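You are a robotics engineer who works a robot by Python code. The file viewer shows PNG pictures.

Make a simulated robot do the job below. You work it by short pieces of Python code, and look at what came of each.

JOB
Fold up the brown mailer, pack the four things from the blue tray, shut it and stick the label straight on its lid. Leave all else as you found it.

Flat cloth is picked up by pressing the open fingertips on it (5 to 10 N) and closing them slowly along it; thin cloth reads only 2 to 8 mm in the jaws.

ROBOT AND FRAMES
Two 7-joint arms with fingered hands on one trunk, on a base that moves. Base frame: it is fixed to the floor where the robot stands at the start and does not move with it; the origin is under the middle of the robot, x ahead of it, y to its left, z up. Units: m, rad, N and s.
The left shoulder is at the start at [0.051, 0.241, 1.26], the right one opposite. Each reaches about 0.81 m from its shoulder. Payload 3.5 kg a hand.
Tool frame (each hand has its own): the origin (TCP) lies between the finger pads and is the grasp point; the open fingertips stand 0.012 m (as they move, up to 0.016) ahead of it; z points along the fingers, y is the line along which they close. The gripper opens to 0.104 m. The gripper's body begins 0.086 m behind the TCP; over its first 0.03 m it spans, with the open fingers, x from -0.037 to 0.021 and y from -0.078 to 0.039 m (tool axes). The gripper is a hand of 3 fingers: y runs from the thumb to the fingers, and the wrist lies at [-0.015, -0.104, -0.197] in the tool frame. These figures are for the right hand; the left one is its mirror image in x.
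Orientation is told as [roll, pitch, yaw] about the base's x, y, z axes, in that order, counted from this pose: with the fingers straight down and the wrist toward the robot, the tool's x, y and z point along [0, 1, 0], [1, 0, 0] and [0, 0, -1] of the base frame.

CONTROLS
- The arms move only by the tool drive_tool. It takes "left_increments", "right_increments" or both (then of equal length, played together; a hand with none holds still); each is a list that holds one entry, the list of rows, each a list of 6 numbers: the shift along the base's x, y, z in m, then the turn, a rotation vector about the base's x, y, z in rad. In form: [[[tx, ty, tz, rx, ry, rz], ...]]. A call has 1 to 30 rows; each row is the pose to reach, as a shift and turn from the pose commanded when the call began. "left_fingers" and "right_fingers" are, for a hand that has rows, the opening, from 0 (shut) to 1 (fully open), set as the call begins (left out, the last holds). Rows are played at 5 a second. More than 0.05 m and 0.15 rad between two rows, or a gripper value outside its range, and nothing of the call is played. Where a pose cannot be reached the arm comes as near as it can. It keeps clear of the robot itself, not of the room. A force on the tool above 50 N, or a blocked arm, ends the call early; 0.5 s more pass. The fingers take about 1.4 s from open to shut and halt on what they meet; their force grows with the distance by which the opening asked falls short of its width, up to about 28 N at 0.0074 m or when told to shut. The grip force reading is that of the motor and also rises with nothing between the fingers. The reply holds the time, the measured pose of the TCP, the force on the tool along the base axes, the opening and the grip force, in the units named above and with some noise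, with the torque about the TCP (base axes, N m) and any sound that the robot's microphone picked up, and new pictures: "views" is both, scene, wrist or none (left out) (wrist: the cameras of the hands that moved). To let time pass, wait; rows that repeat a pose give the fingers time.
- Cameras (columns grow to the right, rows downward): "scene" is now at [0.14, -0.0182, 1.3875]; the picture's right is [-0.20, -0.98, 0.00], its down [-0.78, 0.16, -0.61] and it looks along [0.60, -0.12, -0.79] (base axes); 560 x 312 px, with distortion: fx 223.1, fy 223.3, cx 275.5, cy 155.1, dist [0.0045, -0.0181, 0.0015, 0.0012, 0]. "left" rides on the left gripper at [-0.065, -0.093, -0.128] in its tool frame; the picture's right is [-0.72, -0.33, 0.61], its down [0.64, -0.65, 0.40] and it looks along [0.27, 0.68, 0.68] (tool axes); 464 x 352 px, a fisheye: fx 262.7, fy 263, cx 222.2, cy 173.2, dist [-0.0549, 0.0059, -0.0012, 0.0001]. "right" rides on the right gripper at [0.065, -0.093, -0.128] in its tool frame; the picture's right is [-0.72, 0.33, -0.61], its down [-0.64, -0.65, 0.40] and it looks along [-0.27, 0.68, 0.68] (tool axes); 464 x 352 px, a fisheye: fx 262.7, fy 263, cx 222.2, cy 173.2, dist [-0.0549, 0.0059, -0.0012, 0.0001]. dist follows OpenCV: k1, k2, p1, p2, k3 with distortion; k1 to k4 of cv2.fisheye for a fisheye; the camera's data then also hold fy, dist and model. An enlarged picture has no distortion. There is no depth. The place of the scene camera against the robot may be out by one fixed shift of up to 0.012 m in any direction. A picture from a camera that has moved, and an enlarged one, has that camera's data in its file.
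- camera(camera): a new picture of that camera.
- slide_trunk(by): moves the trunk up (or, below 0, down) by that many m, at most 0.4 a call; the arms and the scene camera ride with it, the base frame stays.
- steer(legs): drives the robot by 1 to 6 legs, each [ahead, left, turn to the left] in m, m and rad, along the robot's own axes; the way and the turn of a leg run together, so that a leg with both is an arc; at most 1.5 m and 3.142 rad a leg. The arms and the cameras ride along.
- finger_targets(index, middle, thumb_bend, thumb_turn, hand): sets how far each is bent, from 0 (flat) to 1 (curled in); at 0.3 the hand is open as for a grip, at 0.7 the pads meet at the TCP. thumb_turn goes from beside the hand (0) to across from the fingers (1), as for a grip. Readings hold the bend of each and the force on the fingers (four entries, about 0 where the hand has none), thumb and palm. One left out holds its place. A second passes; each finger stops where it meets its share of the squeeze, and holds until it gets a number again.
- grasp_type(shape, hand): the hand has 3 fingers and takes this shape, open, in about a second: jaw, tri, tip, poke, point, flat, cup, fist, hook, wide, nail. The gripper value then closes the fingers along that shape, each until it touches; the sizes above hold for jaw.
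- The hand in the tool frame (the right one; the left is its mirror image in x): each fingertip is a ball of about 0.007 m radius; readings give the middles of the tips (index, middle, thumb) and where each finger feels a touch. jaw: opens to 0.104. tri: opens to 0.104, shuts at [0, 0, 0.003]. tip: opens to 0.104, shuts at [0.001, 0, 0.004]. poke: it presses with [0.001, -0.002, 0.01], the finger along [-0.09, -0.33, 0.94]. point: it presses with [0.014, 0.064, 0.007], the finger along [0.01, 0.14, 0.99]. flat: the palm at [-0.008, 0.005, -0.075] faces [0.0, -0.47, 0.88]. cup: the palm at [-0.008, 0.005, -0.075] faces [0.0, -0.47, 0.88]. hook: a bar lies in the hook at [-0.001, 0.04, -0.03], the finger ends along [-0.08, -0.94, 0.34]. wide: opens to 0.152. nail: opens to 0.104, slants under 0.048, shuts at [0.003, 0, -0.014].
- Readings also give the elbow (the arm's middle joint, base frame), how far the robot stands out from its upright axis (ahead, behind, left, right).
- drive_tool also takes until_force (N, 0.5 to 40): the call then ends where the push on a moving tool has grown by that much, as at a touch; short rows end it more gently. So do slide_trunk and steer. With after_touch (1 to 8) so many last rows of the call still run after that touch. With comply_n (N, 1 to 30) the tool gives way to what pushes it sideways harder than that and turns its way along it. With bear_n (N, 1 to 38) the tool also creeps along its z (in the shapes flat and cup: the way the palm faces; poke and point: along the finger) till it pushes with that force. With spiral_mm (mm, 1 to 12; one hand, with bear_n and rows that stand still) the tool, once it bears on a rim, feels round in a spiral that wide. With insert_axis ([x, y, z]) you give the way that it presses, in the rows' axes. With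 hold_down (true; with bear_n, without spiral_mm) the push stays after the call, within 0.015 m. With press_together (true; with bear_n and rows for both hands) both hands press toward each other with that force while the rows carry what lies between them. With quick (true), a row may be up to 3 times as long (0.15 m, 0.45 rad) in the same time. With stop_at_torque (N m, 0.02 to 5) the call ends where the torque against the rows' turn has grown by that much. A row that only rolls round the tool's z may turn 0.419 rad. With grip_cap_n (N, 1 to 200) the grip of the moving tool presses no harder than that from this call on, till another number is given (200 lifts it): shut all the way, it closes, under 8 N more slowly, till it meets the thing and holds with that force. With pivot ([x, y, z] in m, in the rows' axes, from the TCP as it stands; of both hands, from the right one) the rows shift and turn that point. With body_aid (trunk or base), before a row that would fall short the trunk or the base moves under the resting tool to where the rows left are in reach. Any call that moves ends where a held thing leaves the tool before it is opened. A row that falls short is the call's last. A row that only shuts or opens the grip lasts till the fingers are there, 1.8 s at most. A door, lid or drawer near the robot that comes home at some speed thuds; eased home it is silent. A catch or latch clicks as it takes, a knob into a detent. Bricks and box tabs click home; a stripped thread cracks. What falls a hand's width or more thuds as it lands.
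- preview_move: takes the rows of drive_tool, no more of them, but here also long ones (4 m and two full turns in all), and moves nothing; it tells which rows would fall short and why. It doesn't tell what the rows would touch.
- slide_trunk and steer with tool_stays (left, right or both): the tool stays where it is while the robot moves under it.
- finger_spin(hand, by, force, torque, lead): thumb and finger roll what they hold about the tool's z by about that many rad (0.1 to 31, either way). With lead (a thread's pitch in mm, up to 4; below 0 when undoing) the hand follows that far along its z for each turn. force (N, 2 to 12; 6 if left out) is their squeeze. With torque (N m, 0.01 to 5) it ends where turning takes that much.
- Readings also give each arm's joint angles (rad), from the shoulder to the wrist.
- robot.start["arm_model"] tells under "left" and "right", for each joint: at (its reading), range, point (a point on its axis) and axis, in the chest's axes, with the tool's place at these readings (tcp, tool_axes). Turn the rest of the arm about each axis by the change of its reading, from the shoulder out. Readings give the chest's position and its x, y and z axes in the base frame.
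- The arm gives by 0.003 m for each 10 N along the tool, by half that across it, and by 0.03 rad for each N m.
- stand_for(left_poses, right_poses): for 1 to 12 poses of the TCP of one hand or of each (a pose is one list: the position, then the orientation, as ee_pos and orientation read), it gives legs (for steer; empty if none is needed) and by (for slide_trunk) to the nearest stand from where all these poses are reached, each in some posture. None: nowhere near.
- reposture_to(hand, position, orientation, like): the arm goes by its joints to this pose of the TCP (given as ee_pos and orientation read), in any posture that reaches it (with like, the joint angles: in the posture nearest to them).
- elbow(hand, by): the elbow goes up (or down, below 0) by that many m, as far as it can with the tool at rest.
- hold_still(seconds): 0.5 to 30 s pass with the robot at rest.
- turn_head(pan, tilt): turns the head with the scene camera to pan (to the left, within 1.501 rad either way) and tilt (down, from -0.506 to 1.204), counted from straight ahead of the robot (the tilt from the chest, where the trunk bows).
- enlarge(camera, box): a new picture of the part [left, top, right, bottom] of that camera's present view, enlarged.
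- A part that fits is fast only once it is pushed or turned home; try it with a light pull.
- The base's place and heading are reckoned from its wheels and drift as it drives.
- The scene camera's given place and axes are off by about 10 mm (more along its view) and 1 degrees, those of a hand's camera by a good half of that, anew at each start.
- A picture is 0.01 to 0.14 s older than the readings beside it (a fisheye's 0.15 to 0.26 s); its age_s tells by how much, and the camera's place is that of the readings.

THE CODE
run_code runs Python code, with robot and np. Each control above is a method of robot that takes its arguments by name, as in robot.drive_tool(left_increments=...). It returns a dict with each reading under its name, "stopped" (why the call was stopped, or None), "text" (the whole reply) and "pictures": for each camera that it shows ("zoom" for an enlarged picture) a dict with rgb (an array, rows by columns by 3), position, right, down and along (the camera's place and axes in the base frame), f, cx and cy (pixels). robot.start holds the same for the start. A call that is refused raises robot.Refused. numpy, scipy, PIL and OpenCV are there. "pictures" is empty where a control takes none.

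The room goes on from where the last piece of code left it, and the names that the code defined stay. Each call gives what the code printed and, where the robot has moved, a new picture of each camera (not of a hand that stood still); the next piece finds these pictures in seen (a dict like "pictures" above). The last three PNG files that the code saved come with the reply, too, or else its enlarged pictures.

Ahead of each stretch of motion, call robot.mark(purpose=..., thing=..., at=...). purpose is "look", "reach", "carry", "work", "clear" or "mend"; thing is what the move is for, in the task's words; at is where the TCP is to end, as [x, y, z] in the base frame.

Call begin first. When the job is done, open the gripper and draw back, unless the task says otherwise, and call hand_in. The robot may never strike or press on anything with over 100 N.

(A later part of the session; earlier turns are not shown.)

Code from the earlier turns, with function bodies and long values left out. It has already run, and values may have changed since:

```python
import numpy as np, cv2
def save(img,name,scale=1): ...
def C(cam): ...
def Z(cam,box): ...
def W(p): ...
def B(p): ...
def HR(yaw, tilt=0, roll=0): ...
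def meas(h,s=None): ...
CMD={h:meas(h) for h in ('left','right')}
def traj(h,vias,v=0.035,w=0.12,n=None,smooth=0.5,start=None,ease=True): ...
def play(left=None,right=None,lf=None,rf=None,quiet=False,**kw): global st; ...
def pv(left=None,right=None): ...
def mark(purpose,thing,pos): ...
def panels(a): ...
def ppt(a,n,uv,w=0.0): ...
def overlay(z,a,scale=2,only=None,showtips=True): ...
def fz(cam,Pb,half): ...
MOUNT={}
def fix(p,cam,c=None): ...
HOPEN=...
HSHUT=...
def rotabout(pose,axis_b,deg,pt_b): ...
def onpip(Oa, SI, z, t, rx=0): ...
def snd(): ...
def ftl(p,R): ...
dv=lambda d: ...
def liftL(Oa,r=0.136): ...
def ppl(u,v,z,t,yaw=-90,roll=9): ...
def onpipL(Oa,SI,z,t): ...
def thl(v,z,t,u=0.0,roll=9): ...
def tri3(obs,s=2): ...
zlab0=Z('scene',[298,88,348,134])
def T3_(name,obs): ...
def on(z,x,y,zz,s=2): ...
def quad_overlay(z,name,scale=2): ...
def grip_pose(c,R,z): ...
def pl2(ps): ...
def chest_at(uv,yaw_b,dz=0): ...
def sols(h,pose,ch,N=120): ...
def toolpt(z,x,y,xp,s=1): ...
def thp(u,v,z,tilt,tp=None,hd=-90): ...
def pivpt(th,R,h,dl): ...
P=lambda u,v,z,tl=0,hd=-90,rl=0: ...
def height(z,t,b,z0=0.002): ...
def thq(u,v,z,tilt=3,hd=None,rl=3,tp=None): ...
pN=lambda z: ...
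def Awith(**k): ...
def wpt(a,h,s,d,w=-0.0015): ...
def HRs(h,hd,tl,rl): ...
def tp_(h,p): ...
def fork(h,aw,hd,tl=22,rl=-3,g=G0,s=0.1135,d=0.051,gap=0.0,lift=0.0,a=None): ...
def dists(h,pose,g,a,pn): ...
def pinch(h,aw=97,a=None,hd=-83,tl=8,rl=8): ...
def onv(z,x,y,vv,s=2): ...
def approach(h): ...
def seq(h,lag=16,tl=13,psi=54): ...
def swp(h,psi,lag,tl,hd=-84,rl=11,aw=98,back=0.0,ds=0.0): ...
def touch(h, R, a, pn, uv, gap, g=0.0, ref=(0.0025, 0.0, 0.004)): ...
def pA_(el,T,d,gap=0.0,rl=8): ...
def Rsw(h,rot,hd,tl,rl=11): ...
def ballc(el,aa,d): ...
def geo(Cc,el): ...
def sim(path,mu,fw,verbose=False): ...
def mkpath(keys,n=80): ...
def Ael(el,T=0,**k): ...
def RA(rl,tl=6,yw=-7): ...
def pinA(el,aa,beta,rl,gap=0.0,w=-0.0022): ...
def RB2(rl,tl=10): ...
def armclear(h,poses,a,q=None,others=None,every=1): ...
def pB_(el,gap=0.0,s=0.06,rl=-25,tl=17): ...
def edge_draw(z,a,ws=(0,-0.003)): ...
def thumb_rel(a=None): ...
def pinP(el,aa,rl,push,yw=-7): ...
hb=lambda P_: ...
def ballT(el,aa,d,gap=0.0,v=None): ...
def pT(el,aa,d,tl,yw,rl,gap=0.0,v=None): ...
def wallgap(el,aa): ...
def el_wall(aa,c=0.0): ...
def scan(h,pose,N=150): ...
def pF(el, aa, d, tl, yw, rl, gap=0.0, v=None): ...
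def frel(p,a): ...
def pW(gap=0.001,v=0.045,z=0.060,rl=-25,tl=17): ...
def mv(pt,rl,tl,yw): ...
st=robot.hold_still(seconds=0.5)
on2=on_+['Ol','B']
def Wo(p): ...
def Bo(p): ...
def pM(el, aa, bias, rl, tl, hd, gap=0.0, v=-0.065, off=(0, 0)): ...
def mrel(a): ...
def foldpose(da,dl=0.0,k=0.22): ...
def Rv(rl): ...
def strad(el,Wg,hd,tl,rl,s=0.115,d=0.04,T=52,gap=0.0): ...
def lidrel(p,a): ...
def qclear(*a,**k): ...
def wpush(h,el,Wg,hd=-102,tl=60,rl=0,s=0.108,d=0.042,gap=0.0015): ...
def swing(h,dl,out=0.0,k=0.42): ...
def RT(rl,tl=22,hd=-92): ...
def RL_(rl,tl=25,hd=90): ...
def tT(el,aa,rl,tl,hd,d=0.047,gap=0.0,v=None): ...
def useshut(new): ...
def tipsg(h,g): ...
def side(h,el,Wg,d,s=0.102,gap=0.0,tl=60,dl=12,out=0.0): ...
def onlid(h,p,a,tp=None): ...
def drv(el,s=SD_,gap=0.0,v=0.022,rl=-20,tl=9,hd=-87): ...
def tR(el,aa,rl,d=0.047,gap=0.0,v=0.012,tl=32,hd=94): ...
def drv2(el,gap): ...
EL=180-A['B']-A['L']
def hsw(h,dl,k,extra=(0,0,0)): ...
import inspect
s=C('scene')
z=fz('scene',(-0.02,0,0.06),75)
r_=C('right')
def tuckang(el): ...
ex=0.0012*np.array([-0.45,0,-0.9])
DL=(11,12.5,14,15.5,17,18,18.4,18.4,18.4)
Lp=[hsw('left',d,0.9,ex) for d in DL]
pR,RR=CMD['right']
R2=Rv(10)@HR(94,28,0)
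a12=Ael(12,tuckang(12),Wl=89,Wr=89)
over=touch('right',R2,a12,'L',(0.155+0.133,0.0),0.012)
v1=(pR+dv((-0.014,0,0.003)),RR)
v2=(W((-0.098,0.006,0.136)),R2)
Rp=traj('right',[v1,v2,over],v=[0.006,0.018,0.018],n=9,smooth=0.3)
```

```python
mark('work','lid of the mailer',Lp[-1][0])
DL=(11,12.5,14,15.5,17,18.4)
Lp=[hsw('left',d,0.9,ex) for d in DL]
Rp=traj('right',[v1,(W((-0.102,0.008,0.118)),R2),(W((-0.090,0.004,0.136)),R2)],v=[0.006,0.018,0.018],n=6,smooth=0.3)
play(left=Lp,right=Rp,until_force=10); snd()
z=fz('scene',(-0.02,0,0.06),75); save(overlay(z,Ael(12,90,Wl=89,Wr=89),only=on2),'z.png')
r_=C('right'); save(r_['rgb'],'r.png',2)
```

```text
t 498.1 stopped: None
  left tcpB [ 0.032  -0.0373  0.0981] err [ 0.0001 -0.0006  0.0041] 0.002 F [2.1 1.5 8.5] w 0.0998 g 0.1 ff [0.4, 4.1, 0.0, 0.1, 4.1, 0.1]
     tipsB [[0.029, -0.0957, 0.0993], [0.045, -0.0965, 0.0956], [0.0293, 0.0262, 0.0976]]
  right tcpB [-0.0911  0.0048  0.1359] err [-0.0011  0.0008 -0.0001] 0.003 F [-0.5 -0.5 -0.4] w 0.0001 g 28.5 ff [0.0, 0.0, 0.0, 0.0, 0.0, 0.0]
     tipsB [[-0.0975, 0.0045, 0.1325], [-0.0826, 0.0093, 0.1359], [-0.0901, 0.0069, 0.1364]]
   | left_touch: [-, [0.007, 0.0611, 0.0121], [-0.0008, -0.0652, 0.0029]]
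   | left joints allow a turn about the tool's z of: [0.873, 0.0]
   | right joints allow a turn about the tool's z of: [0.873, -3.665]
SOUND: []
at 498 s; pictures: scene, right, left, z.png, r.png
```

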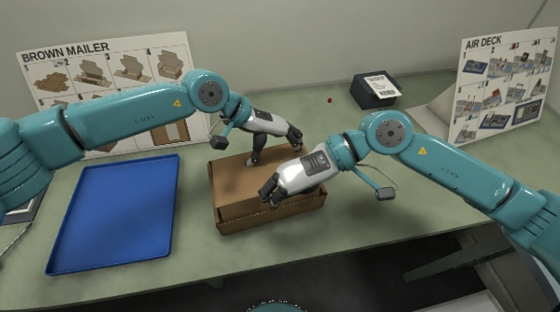

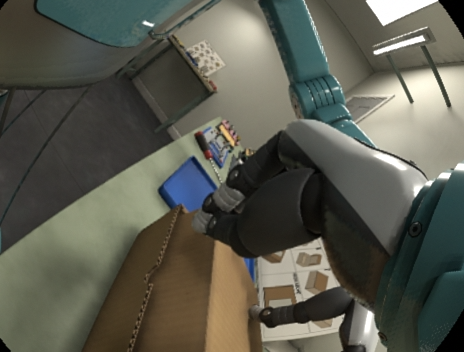

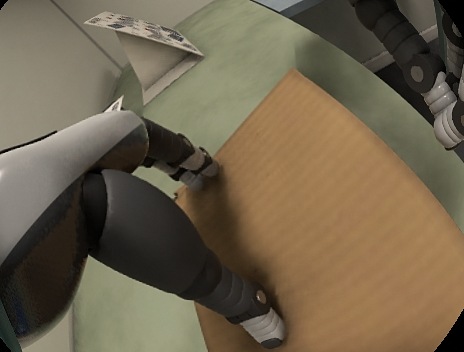

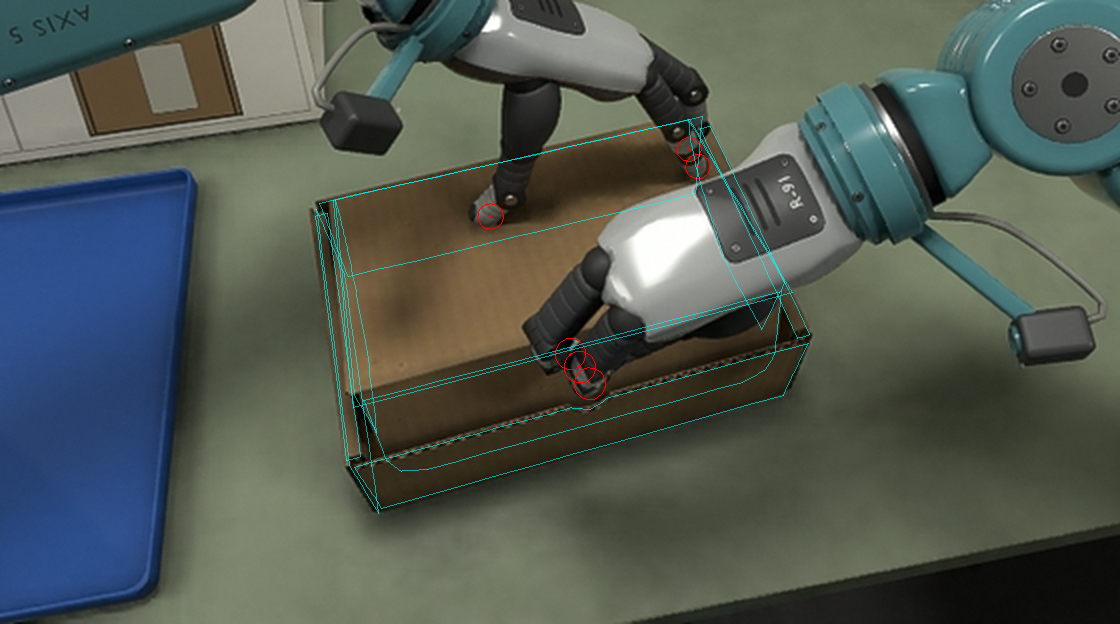

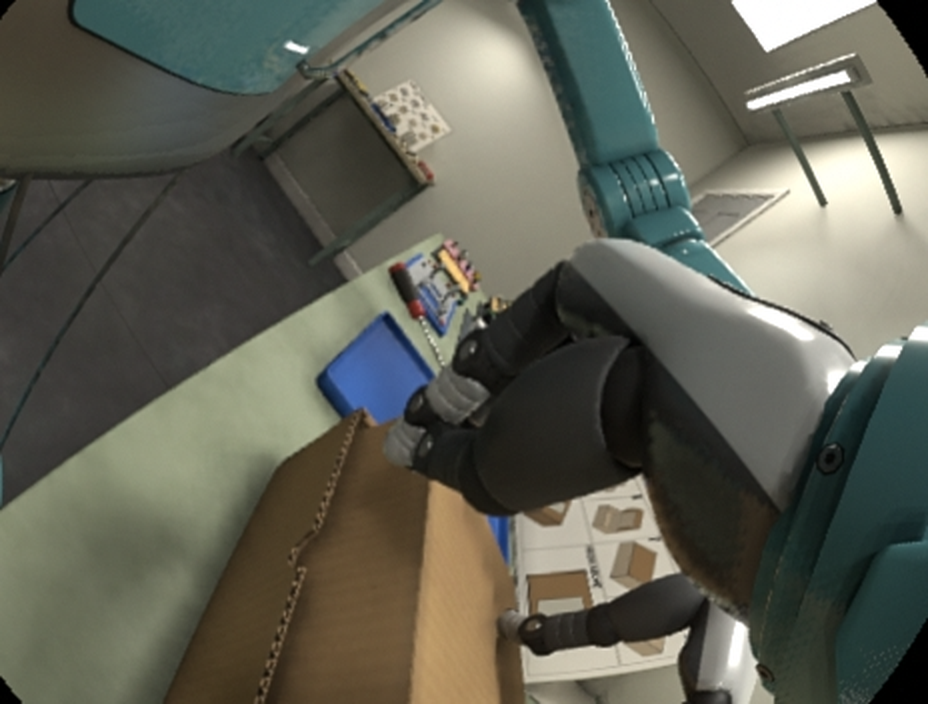

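```python
def onL(el,gap=0.0,s=0.136,v=0.0,R=None):
    return touch('right',R2 if R is None else R,Ael(el,tuckang(max(el,0)),Wl=89,Wr=89),'L',(0.155+s,v),gap)
vias=[onL(15,0.010),onL(15,0.0),onL(10),onL(5),onL(2)]
Rp=traj('right',vias,v=[0.02,0.008,0.007,0.007,0.005],smooth=0.3)
print(len(Rp),[B(r[0]).round(3).tolist() for r in Rp])
print(qclear('right',Rp[-1],0,Ael(2,85,Wl=89,Wr=89),0.006,other=('left',meas('left'),1.0)))
r=pv(right=Rp)
if 'every row' in r['text']:
    mark('work','lid of the mailer',Rp[-1][0])
    play(right=Rp,until_force=12); snd()
    z=fz('scene',(-0.02,0,0.06),75); save(overlay(z,Ael(2,85,Wl=89,Wr=89),only=on2),'z.png')
    r_=C('right'); save(r_['rgb'],'r.png',2)
```

```text
10 [[-0.081, 0.003, 0.135], [-0.062, 0.0, 0.134], [-0.046, -0.002, 0.132], [-0.046, -0.002, 0.126], [-0.048, -0.002, 0.119], [-0.05, -0.002, 0.113], [-0.052, -0.002, 0.106], [-0.053, -0.002, 0.1], [-0.054, -0.002, 0.095], [-0.054, -0.002, 0.093]]
{'m_tip|L': 4, 't_dist|L': 3, 'i_dist|L': 5, 't_tip|L': 0, 'i_tip|L': 1, 'i_tip|T': 5}
PREVIEW 10 rows: every row is in reach
right fingertips at the last pose, as now bent (base frame): [[0.611, 0.099, 0.89], [0.623, 0.108, 0.894], [0.617, 0.103, 0.895]]
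t 502.1 stopped: None
  left tcpB [ 0.0326 -0.0359  0.0942] err [0.0006 0.0008 0.0002] 0.005 F [ 0.4 -0.3  0.2] w 0.099 g 0.1 ff [0.0, 0.1, 0.1, 0.0, 0.1, 0.0]
     tipsB [[0.0294, -0.0943, 0.0952], [0.0454, -0.0951, 0.0915], [0.029, 0.0233, 0.0888]]
  right tcpB [-0.0542 -0.0027  0.0929] err [-0.0003 -0.0007  0.0004] 0.005 F [ 0.2 -0.6  2.3] w 0.0001 g 28.3 ff [0.1, 0.0, 0.0, 0.0, 0.0, 0.0]
     tipsB [[-0.0606, -0.0031, 0.0895], [-0.0457, 0.0017, 0.0929], [-0.0533, -0.0007, 0.0934]]
   | right joints allow a turn about the tool's z of: [1.222, -4.189]
SOUND: []
at 502 s; pictures: scene, right, left, z.png, r.png
```

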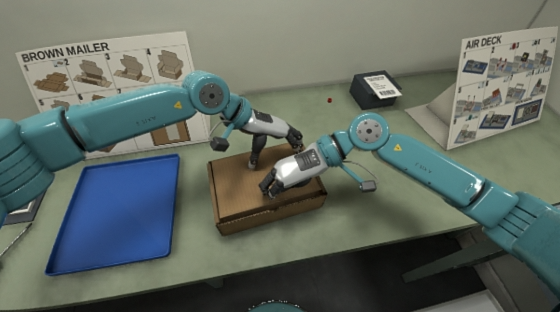

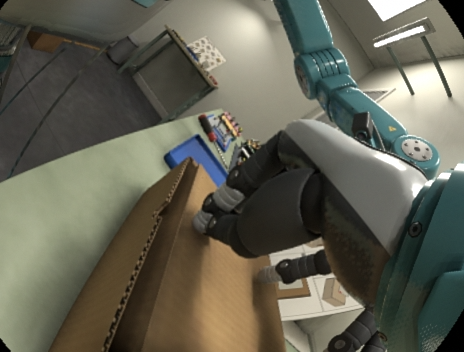

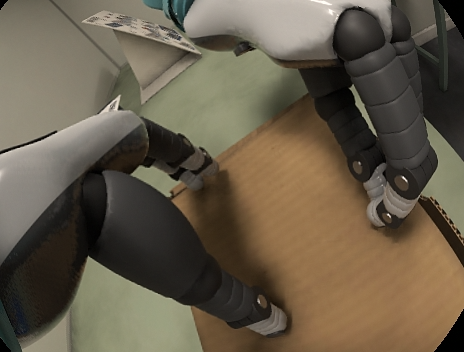

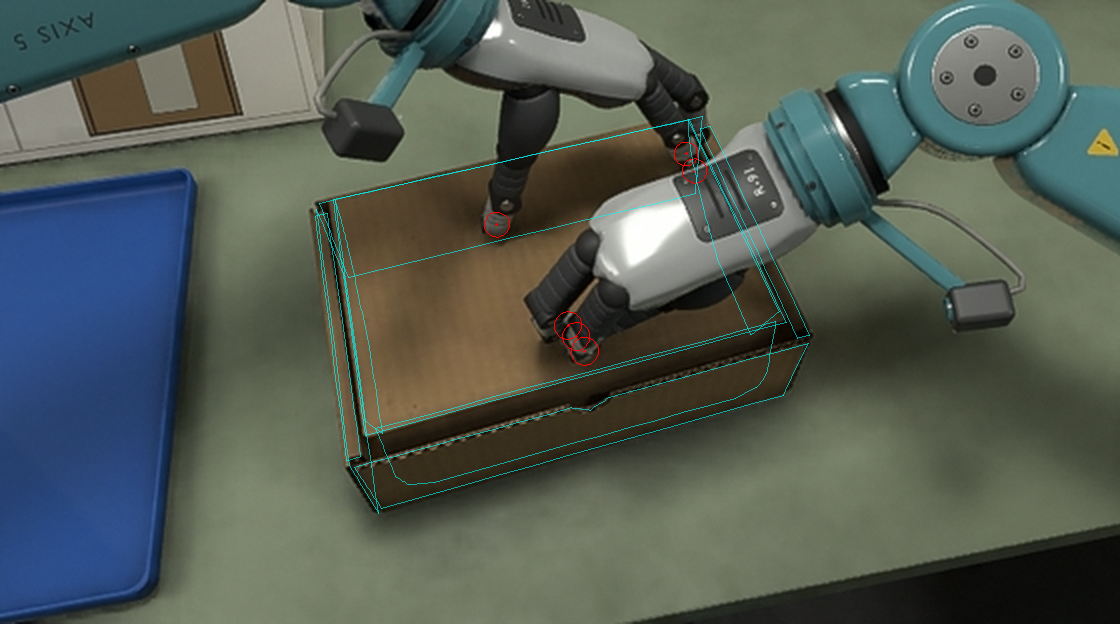

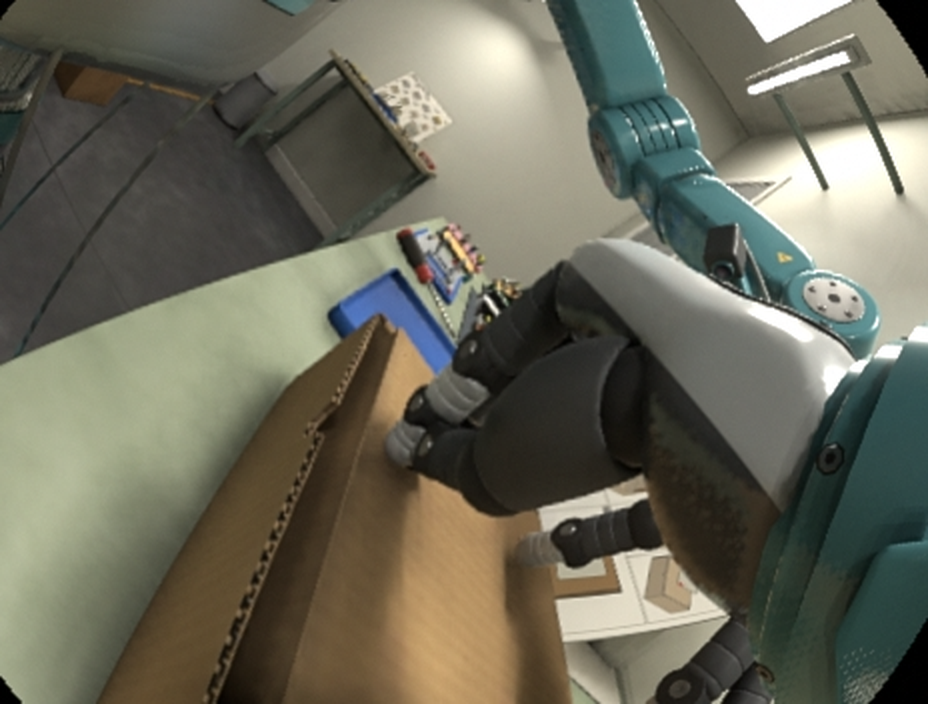

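```python
p,R=CMD['right']
Rp=[(p+dv((0,0,-0.003*i)),R) for i in range(1,6)]
mark('work','lid of the mailer',Rp[-1][0])
play(right=Rp,until_force=8); snd()
z=fz('scene',(-0.02,0,0.06),75); save(overlay(z,Ael(0,81,Wl=89,Wr=89),only=on2),'z.png'); save(z['rgb'],'z2.png',2)
r_=C('right'); save(r_['rgb'],'r.png',2)
```

```text
t 503.9 stopped: stopped in row 5 (right hand): the force on the tool changed by as much as was asked; the commanded pose now lies on the row's line, as far along as the tool got
  left tcpB [ 0.0323 -0.0359  0.0942] err [0.0004 0.0008 0.0002] 0.005 F [ 0.2 -0.1 -0.1] w 0.0989 g 0.1 ff [0.0, 0.0, 0.0, 0.0, 0.0, 0.0]
     tipsB [[0.0292, -0.0943, 0.0952], [0.0452, -0.0951, 0.0915], [0.0279, 0.0236, 0.0904]]
  right tcpB [-0.0538 -0.0027  0.0829] err [ 0.0002 -0.0007  0.0054] 0.004 F [-0.3 -0.6  2.1] w 0.0001 g 27.7 ff [0.0, 0.0, 0.0, 0.0, 0.0, 0.1]
     tipsB [[-0.0602, -0.0031, 0.0795], [-0.0453, 0.0018, 0.0828], [-0.0528, -0.0006, 0.0834]]
   | right joints allow a turn about the tool's z of: [1.222, -4.189]
   | stopped in row 5 (right hand): the force on the tool changed by as much as was asked; the commanded pose now lies on the row's line, as far along as the tool got
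SOUND: []
at 504 s; pictures: scene, right, z.png, z2.png, r.png
```

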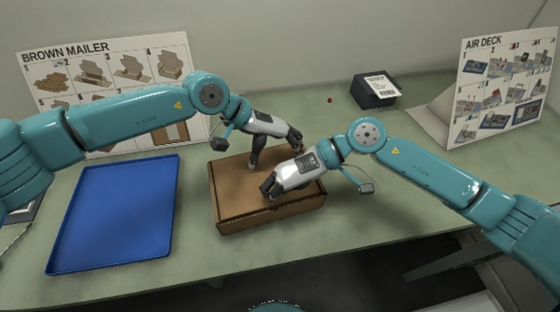

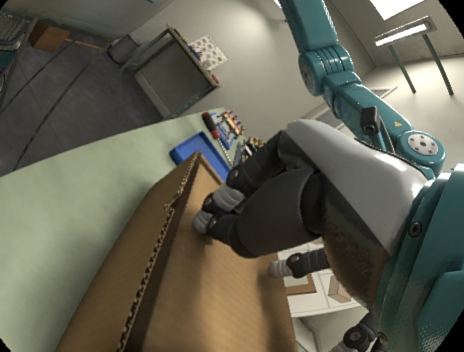

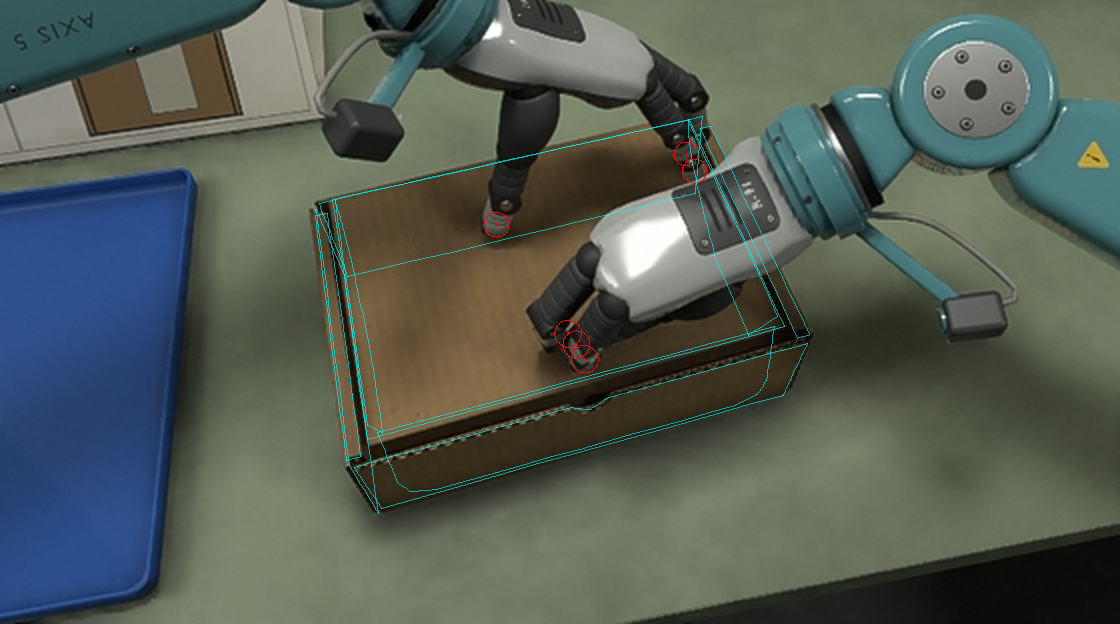

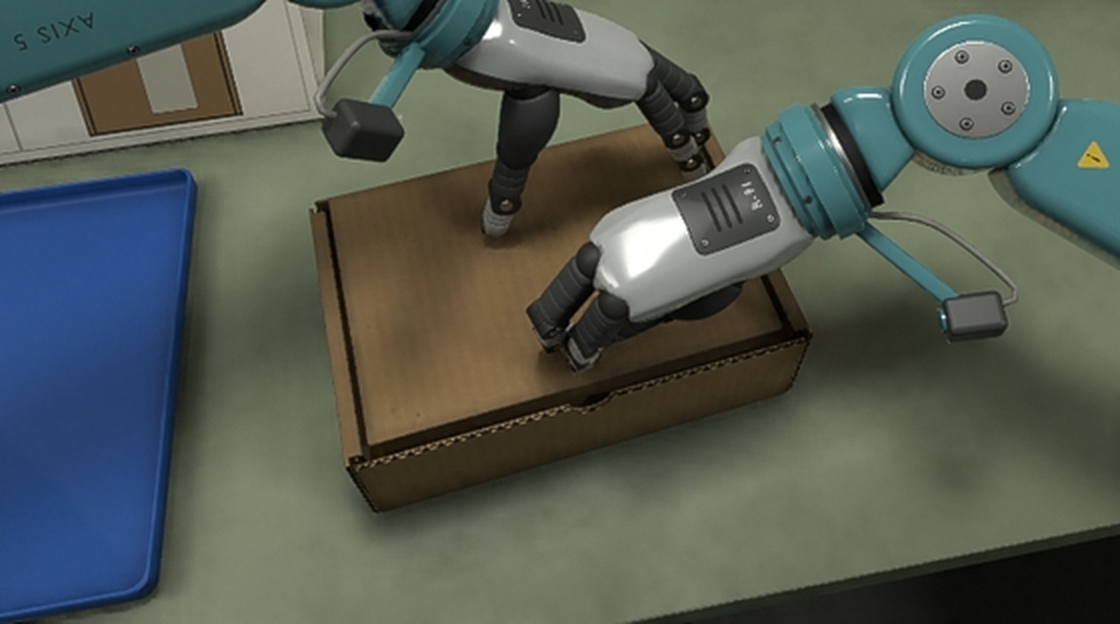

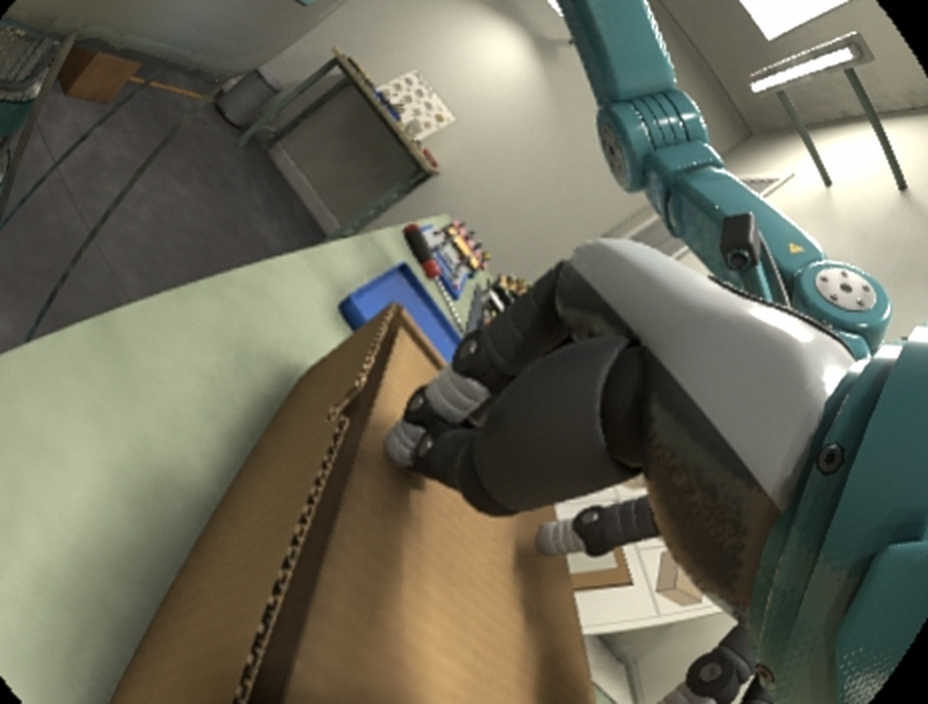

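```python
p,R=CMD['right']
Rp=[(p+dv((0,0,z_)),R) for z_ in (0.002,0.005,0.009,0.014,0.018)]
mark('clear','lid of the mailer',Rp[-1][0])
play(right=Rp); snd()
z=fz('scene',(-0.02,0,0.06),75); save(overlay(z,Ael(0,81,Wl=89,Wr=89),only=on2),'z.png'); save(z['rgb'],'z2.png',2)
r_=C('right'); save(r_['rgb'],'r.png',2)
```

```text
t 505.3 stopped: None
  left tcpB [ 0.0326 -0.0359  0.0942] err [0.0006 0.0008 0.0002] 0.005 F [0.4 0.2 0.3] w 0.0989 g 0.1 ff [0.0, 0.1, 0.0, 0.1, 0.1, 0.1]
     tipsB [[0.0294, -0.0943, 0.0952], [0.0454, -0.0951, 0.0915], [0.0281, 0.0237, 0.0904]]
  right tcpB [-0.0526 -0.0034  0.1006] err [ 0.0011 -0.0009  0.0003] 0.004 F [ 0.1  0.6 -0.4] w 0.0001 g 28.1 ff [0.0, 0.1, 0.1, 0.0, 0.1, 0.1]
     tipsB [[-0.059, -0.0038, 0.0973], [-0.044, 0.0011, 0.1005], [-0.0516, -0.0013, 0.1011]]
   | right joints allow a turn about the tool's z of: [1.222, -4.189]
SOUND: []
at 505 s; pictures: scene, right, z.png, z2.png, r.png
```

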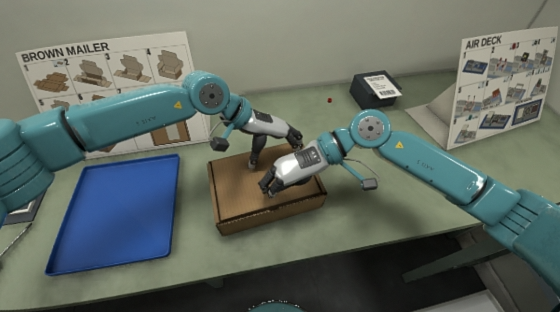

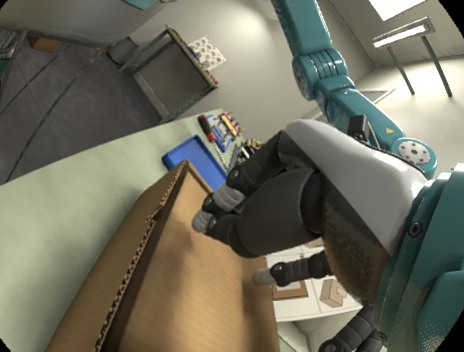

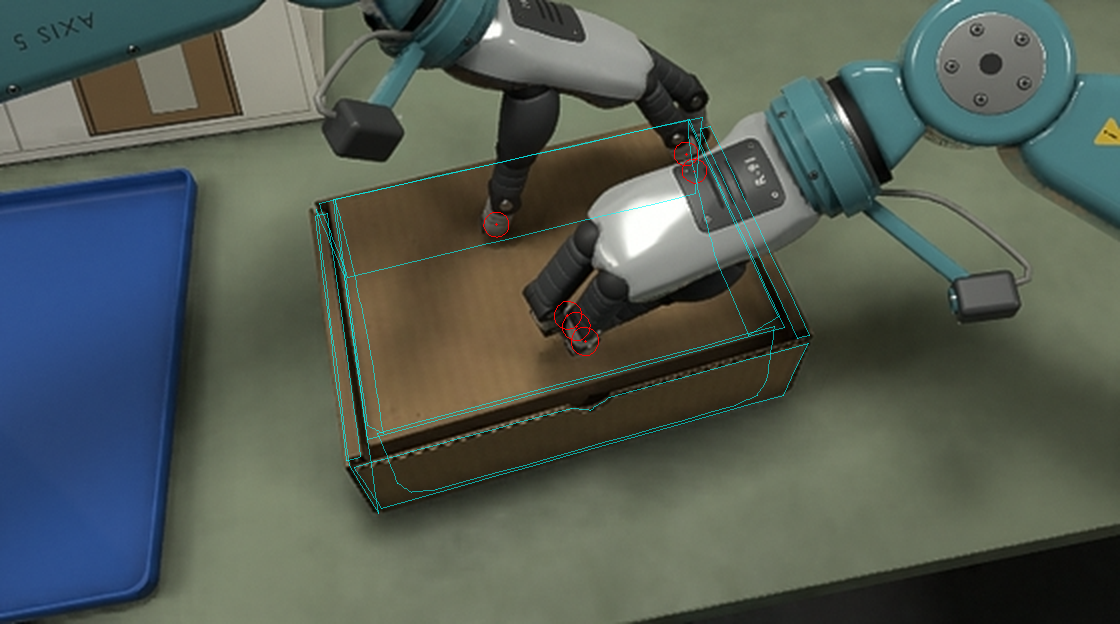

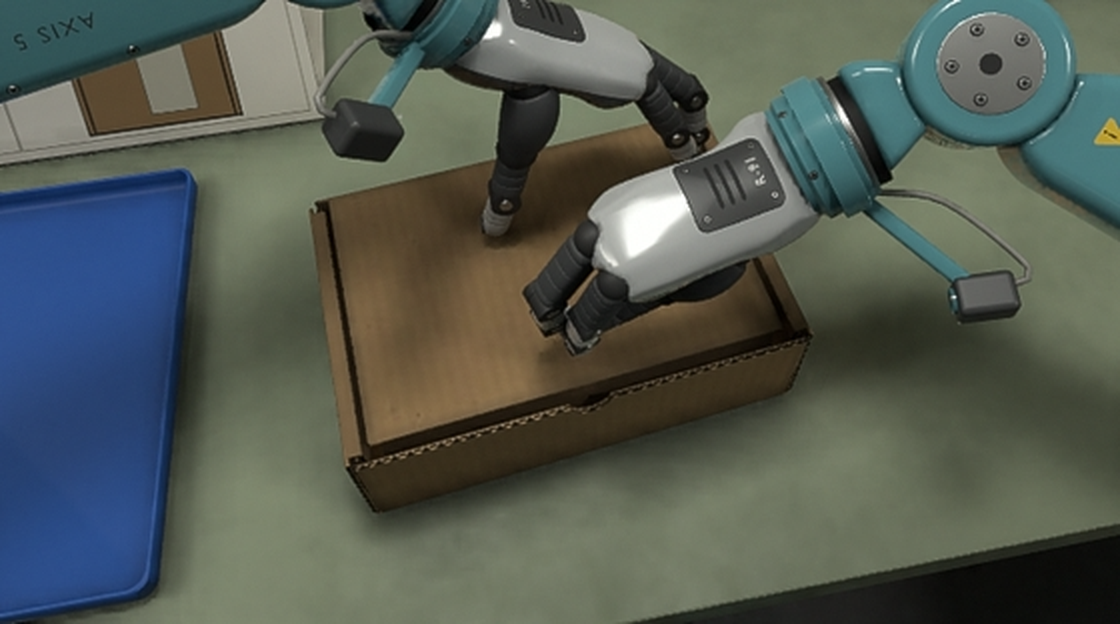

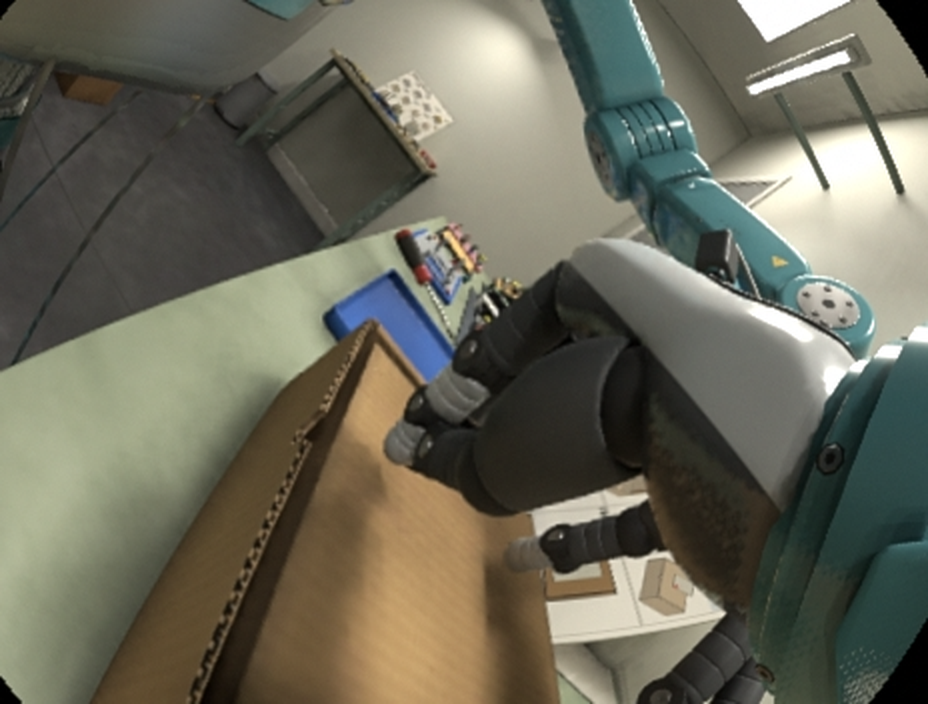

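```python
zl=Z('scene',[340,62,410,118]); save(zl['rgb'],'l.png',2)
zp=Z('scene',[135,105,205,155]); save(zp['rgb'],'p.png',2)
zp2=Z('scene',[70,95,215,165]); save(zp2['rgb'],'p2.png',2)
print(zl['rgb'].shape, zl['position'], {k:v for k,v in st.items() if k.startswith(('robot','trunk','chest','head','stand'))})
print(st['text'])
```

```text
(312, 560, 3) [0.3969 0.0722 1.3246] {'trunk travel left (down, up)': [-0.301, 0.453], 'robot x, y, heading': [0.2405, 0.0571, 0.286], 'stands out': [0.539, 0.24, 0.334, 0.505], 'chest position': [0.2844, 0.0692, 1.2072], 'chest axes': [[0.9515, 0.2803, -0.1265], [-0.2826, 0.9593, 0.0], [0.1214, 0.0358, 0.992]], 'head pan, tilt': [-0.201, 0.915]}
t: 505.3
left_ee_pos: [0.7094, 0.1014, 0.8962]
left_orientation: [-0.134, -0.044, -1.153]
left_contact_force: [0.3, 0.3, 0.3]
left_wrist_torque: [0.02, 0.0, 0.0]
left_gripper_width: 0.0989
left_grip_force: 0.1
left_shape: jaw
left_bend: [0.31, 0.3, 0.18, 0.98]
left_finger forces: [0.0, 0.1, 0.0, 0.1, 0.1, 0.1]
left_fingertips: [[-0.0058, 0.0582, 0.0024], [0.0105, 0.0596, 0.004], [-0.0013, -0.0598, 0.0014]]
left_joint angles: [1.403, 0.199, -1.545, 1.36, -1.478, 0.859, 2.761]
left_elbow: [0.5077, 0.4172, 1.1177]
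right_ee_pos: [0.6183, 0.1011, 0.9026]
right_orientation: [-0.195, -0.469, 2.102]
right_contact_force: [-0.1, 0.6, -0.4]
right_wrist_torque: [-0.03, 0.01, 0.01]
right_gripper_width: 0.0001
right_grip_force: 28.1
right_shape: jaw
right_bend: [0.72, 0.71, 0.73, 1.0]
right_finger forces: [0.0, 0.1, 0.1, 0.0, 0.1, 0.1]
right_fingertips: [[0.0069, -0.0009, 0.002], [-0.0087, 0.0027, 0.0032], [-0.0012, 0.0019, 0.0007]]
right_joint angles: [0.564, 0.733, -0.717, 1.958, -1.391, 1.03, 1.918]
right_elbow: [0.5389, -0.3053, 1.0009]
right joints allow a turn about the tool's z of: [1.222, -4.189]
trunk travel left (down, up): [-0.301, 0.453]
robot x, y, heading: [0.2405, 0.0571, 0.286]
stands out: [0.539, 0.24, 0.334, 0.505]
chest position: [0.2844, 0.0692, 1.2072]
chest axes: [[0.9515, 0.2803, -0.1265], [-0.2826, 0.9593, 0.0], [0.1214, 0.0358, 0.992]]
head pan, tilt: [-0.201, 0.915]
at 505 s; pictures: l.png, p.png, p2.png
```

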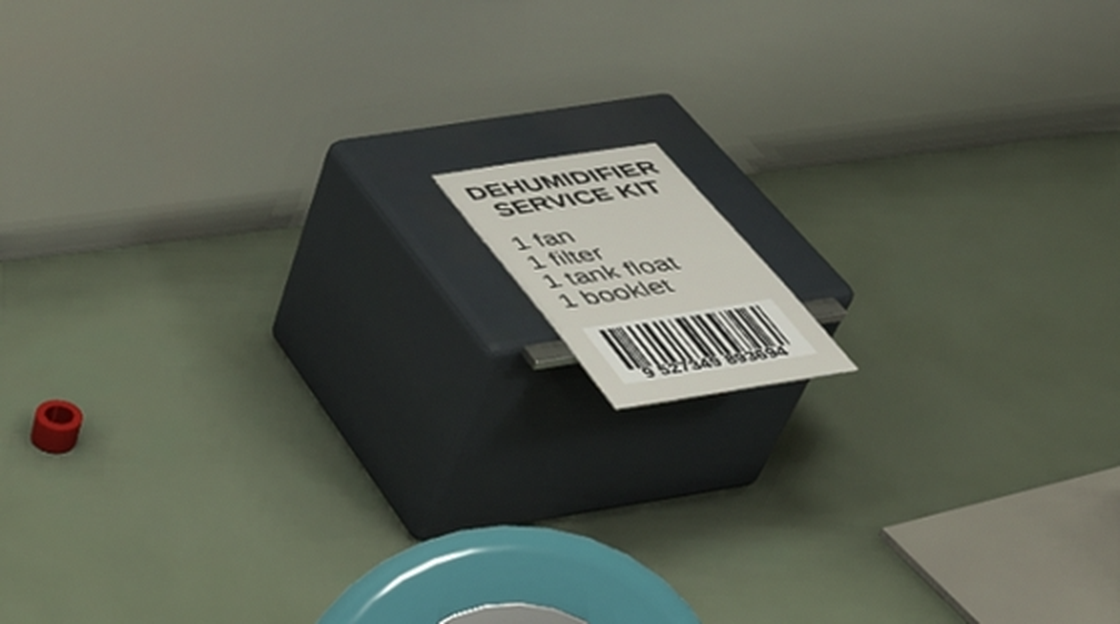

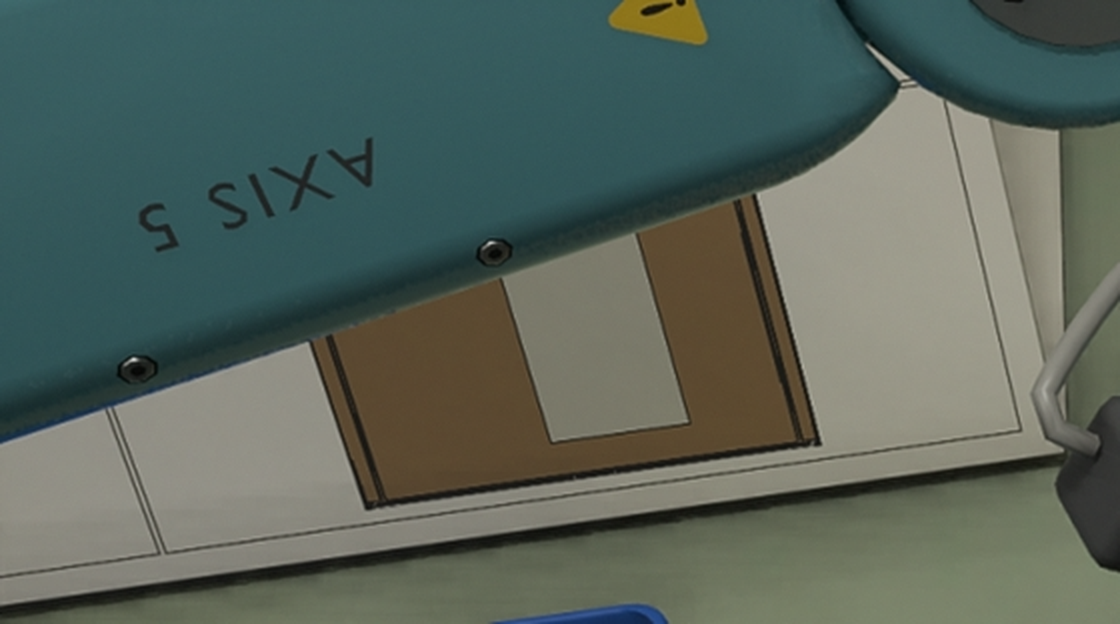

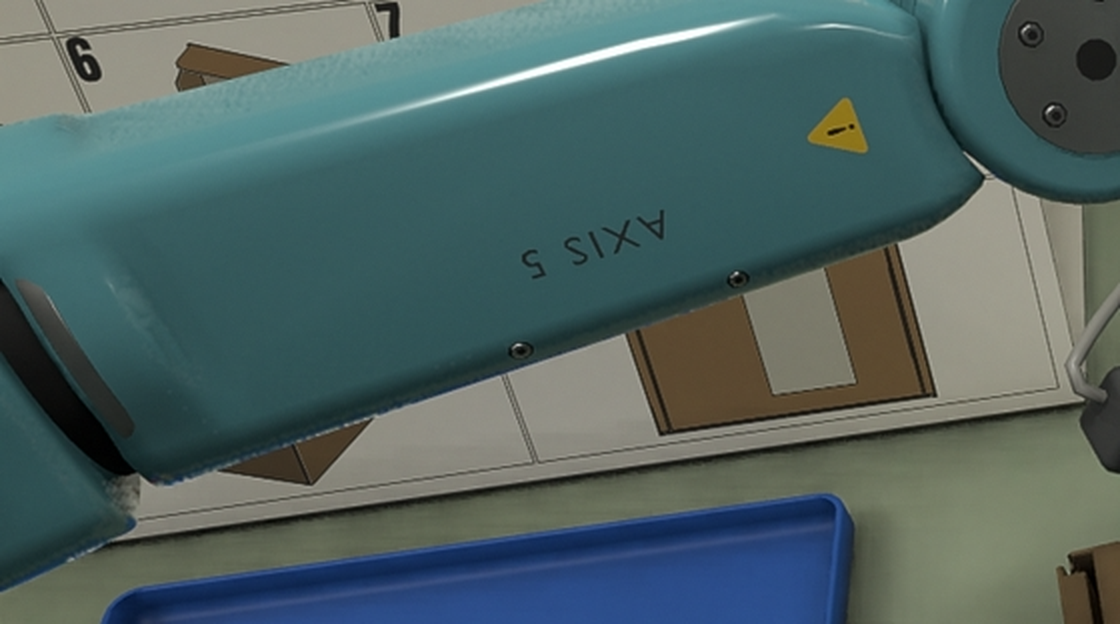

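```python
bot={'BL':(272,333),'FL':(417,545),'FR':(758,485)}
top={'BL':(331,141),'FL':(497,357),'FR':(857,296),'BR':(668,92)}
for k,(x,y) in bot.items():
    b=on(zl,x,y,-0.003); 
    best=min(((np.linalg.norm(on(zl,*top[k],zz)[:2]-b[:2]),zz) for zz in np.arange(0.03,0.12,0.0005)))
    print(k,b.round(4),best)
lab={'BL':(431,175),'BR':(656,143),'FR':(859,370),'FL':(617,409)}
for zz in (0.06,0.065,0.07,0.078):
    P={k:on(zl,*v,zz) for k,v in lab.items()}
    print(zz,{k:v.round(4).tolist() for k,v in P.items()},'w',np.linalg.norm(P['BL']-P['BR']).round(4),np.linalg.norm(P['FL']-P['FR']).round(4),'l',np.linalg.norm(P['BL']-P['FL']).round(4),np.linalg.norm(P['BR']-P['FR']).round(4), 'yaw',[round(float(np.degrees(np.arctan2(*(P['B'+s]-P['F'+s])[1::-1]))),1) for s in 'LR'])
    print('   bar',on(zl,523,348,zz).round(4),on(zl,535,363,zz).round(4),on(zl,848,312,zz).round(4))
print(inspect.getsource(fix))
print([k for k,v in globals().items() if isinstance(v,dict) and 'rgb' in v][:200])
zs=Z('scene',[330,30,560,200]); save(zs['rgb'],'l2.png',2)
lc=C('left'); save(lc['rgb'],'lc.png',2)
```

```text
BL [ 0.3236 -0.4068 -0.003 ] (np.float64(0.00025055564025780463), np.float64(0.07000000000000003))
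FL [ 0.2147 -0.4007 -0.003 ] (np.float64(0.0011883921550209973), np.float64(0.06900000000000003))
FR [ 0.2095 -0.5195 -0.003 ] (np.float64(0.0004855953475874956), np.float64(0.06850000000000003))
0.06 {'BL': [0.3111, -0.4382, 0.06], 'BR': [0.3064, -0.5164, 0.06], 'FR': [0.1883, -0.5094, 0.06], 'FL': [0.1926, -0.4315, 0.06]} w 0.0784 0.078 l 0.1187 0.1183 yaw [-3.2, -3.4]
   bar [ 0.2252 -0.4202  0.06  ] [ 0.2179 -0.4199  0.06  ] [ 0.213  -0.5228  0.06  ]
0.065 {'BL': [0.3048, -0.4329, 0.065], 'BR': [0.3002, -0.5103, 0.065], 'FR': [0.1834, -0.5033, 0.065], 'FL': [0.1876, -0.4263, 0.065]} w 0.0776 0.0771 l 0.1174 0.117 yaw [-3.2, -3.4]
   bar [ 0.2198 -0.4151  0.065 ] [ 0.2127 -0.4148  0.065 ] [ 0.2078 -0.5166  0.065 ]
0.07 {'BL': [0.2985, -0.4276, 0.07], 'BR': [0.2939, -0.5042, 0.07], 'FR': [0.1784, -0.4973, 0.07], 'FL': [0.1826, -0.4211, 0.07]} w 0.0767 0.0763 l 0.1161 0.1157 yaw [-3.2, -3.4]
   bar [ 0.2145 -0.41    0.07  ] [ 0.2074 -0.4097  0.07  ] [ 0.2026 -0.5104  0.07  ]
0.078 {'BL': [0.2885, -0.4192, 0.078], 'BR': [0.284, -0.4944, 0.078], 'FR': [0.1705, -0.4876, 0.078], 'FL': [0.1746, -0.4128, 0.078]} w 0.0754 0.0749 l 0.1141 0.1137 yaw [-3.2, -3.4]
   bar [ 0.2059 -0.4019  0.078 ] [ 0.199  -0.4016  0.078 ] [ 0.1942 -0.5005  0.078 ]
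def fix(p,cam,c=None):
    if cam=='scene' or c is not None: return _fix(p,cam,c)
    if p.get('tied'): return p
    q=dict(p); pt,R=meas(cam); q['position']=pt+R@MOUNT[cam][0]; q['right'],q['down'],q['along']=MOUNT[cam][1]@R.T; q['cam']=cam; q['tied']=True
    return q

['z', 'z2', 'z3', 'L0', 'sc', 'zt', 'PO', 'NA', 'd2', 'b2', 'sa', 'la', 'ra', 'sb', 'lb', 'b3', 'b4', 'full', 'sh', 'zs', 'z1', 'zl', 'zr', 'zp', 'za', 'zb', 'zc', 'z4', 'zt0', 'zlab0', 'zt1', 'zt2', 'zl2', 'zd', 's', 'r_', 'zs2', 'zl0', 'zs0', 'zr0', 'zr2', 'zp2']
at 505 s; pictures: l2.png, lc.png
```

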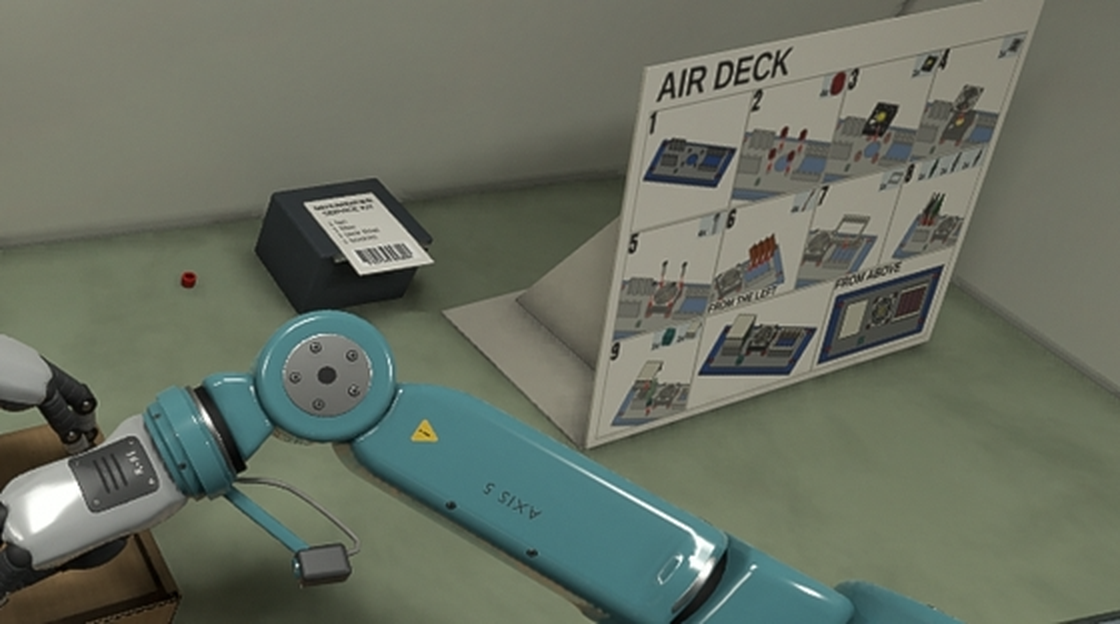

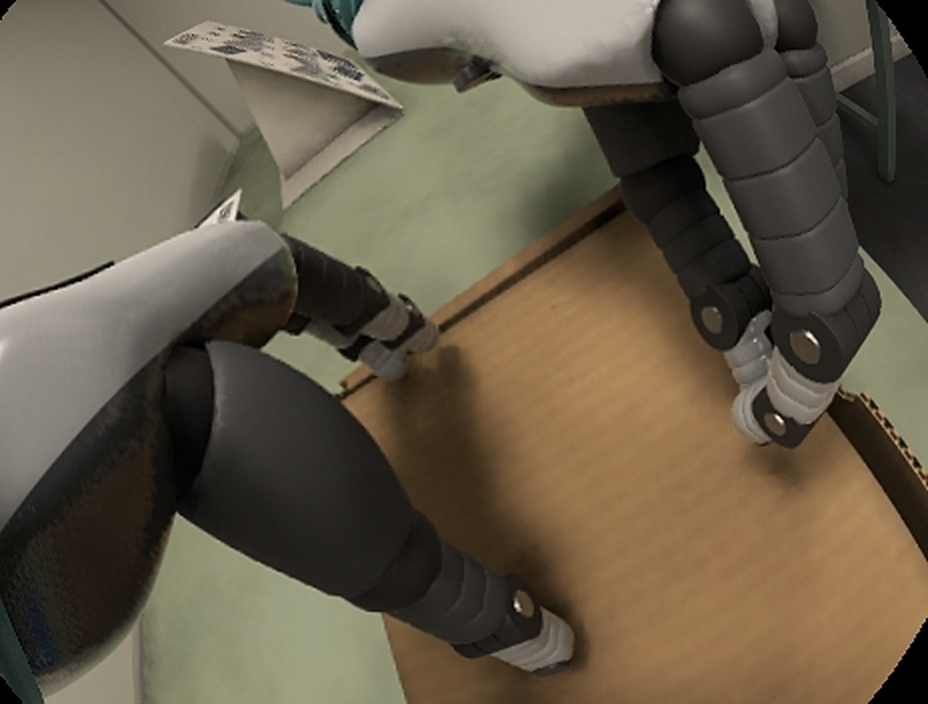

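```python
print('HSHUT',HSHUT); print('HOPEN',HOPEN); print(MOUNT)
print('poster FL',on(zs,587,449,-0.003),'stand back',on(zs,442,313,-0.003),'poster FR',on(zs,930,343,-0.003))
# top-left corner of poster: assume it leans back along the stand
for zz in (0.2,0.25,0.28,0.3): print(zz,on(zs,645,67,zz))
print('spacer',on(zs,188,283,0.0))
save(zlab0['rgb'],'l0.png',2); print(zlab0['position'])
print(B(np.array(st['chest position'])), B(np.array([0.2405,0.0571,0])))
```

```text
HSHUT {'i': [(-0.012, 0.026, -0.079), (-0.009, 0.023, -0.034), (-0.007, 0.012, -0.0105), (-0.0055, 0.0025, 0.0045)], 'm': [(0.015, 0.026, -0.079), (0.013, 0.037, -0.026), (0.0113, 0.018, -0.003), (0.0102, 0.0025, 0.0045)], 't': [(-0.006, -0.04, -0.092), (-0.003, -0.029, -0.051), (0, -0.012, -0.016), (0, -0.0025, 0.0035)]}
HOPEN {'i': [(-0.012, 0.026, -0.079), (-0.009, 0.0417, -0.037), (-0.007, 0.049, -0.0135), (-0.0056, 0.0573, 0.002)], 'm': [(0.015, 0.026, -0.079), (0.013, 0.0645, -0.04), (0.0115, 0.0655, -0.012), (0.0107, 0.0588, 0.004)], 't': [(-0.006, -0.04, -0.092), (-0.003, -0.047, -0.05), (0, -0.054, -0.018), (0, -0.0586, 0.0025)]}
{'left': (array([-0.0609, -0.0803, -0.1222]), array([[-0.7166, -0.3322,  0.6133],
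       [ 0.6456, -0.6488,  0.4029],
       [ 0.2641,  0.6846,  0.6794]])), 'right': (array([ 0.0667, -0.0939, -0.1373]), array([[-0.7226,  0.3141, -0.6158],
       [-0.6342, -0.6557,  0.4097],
       [-0.2751,  0.6866,  0.673 ]]))}
poster FL [-0.0114 -0.5577 -0.003 ] stand back [ 0.1782 -0.5437 -0.003 ] poster FR [ 0.0055 -0.978  -0.003 ]
0.2 [ 0.2337 -0.6835  0.2   ]
0.25 [ 0.1557 -0.5699  0.25  ]
0.28 [ 0.1089 -0.5018  0.28  ]
0.3 [ 0.0777 -0.4563  0.3   ]
spacer [ 0.2917 -0.3115  0.    ]
[ 0.3704 -0.187   1.4496]
[-0.3756  0.0869  0.4052] [-0.4209  0.0914 -0.802 ]
at 505 s; pictures: l0.png
```

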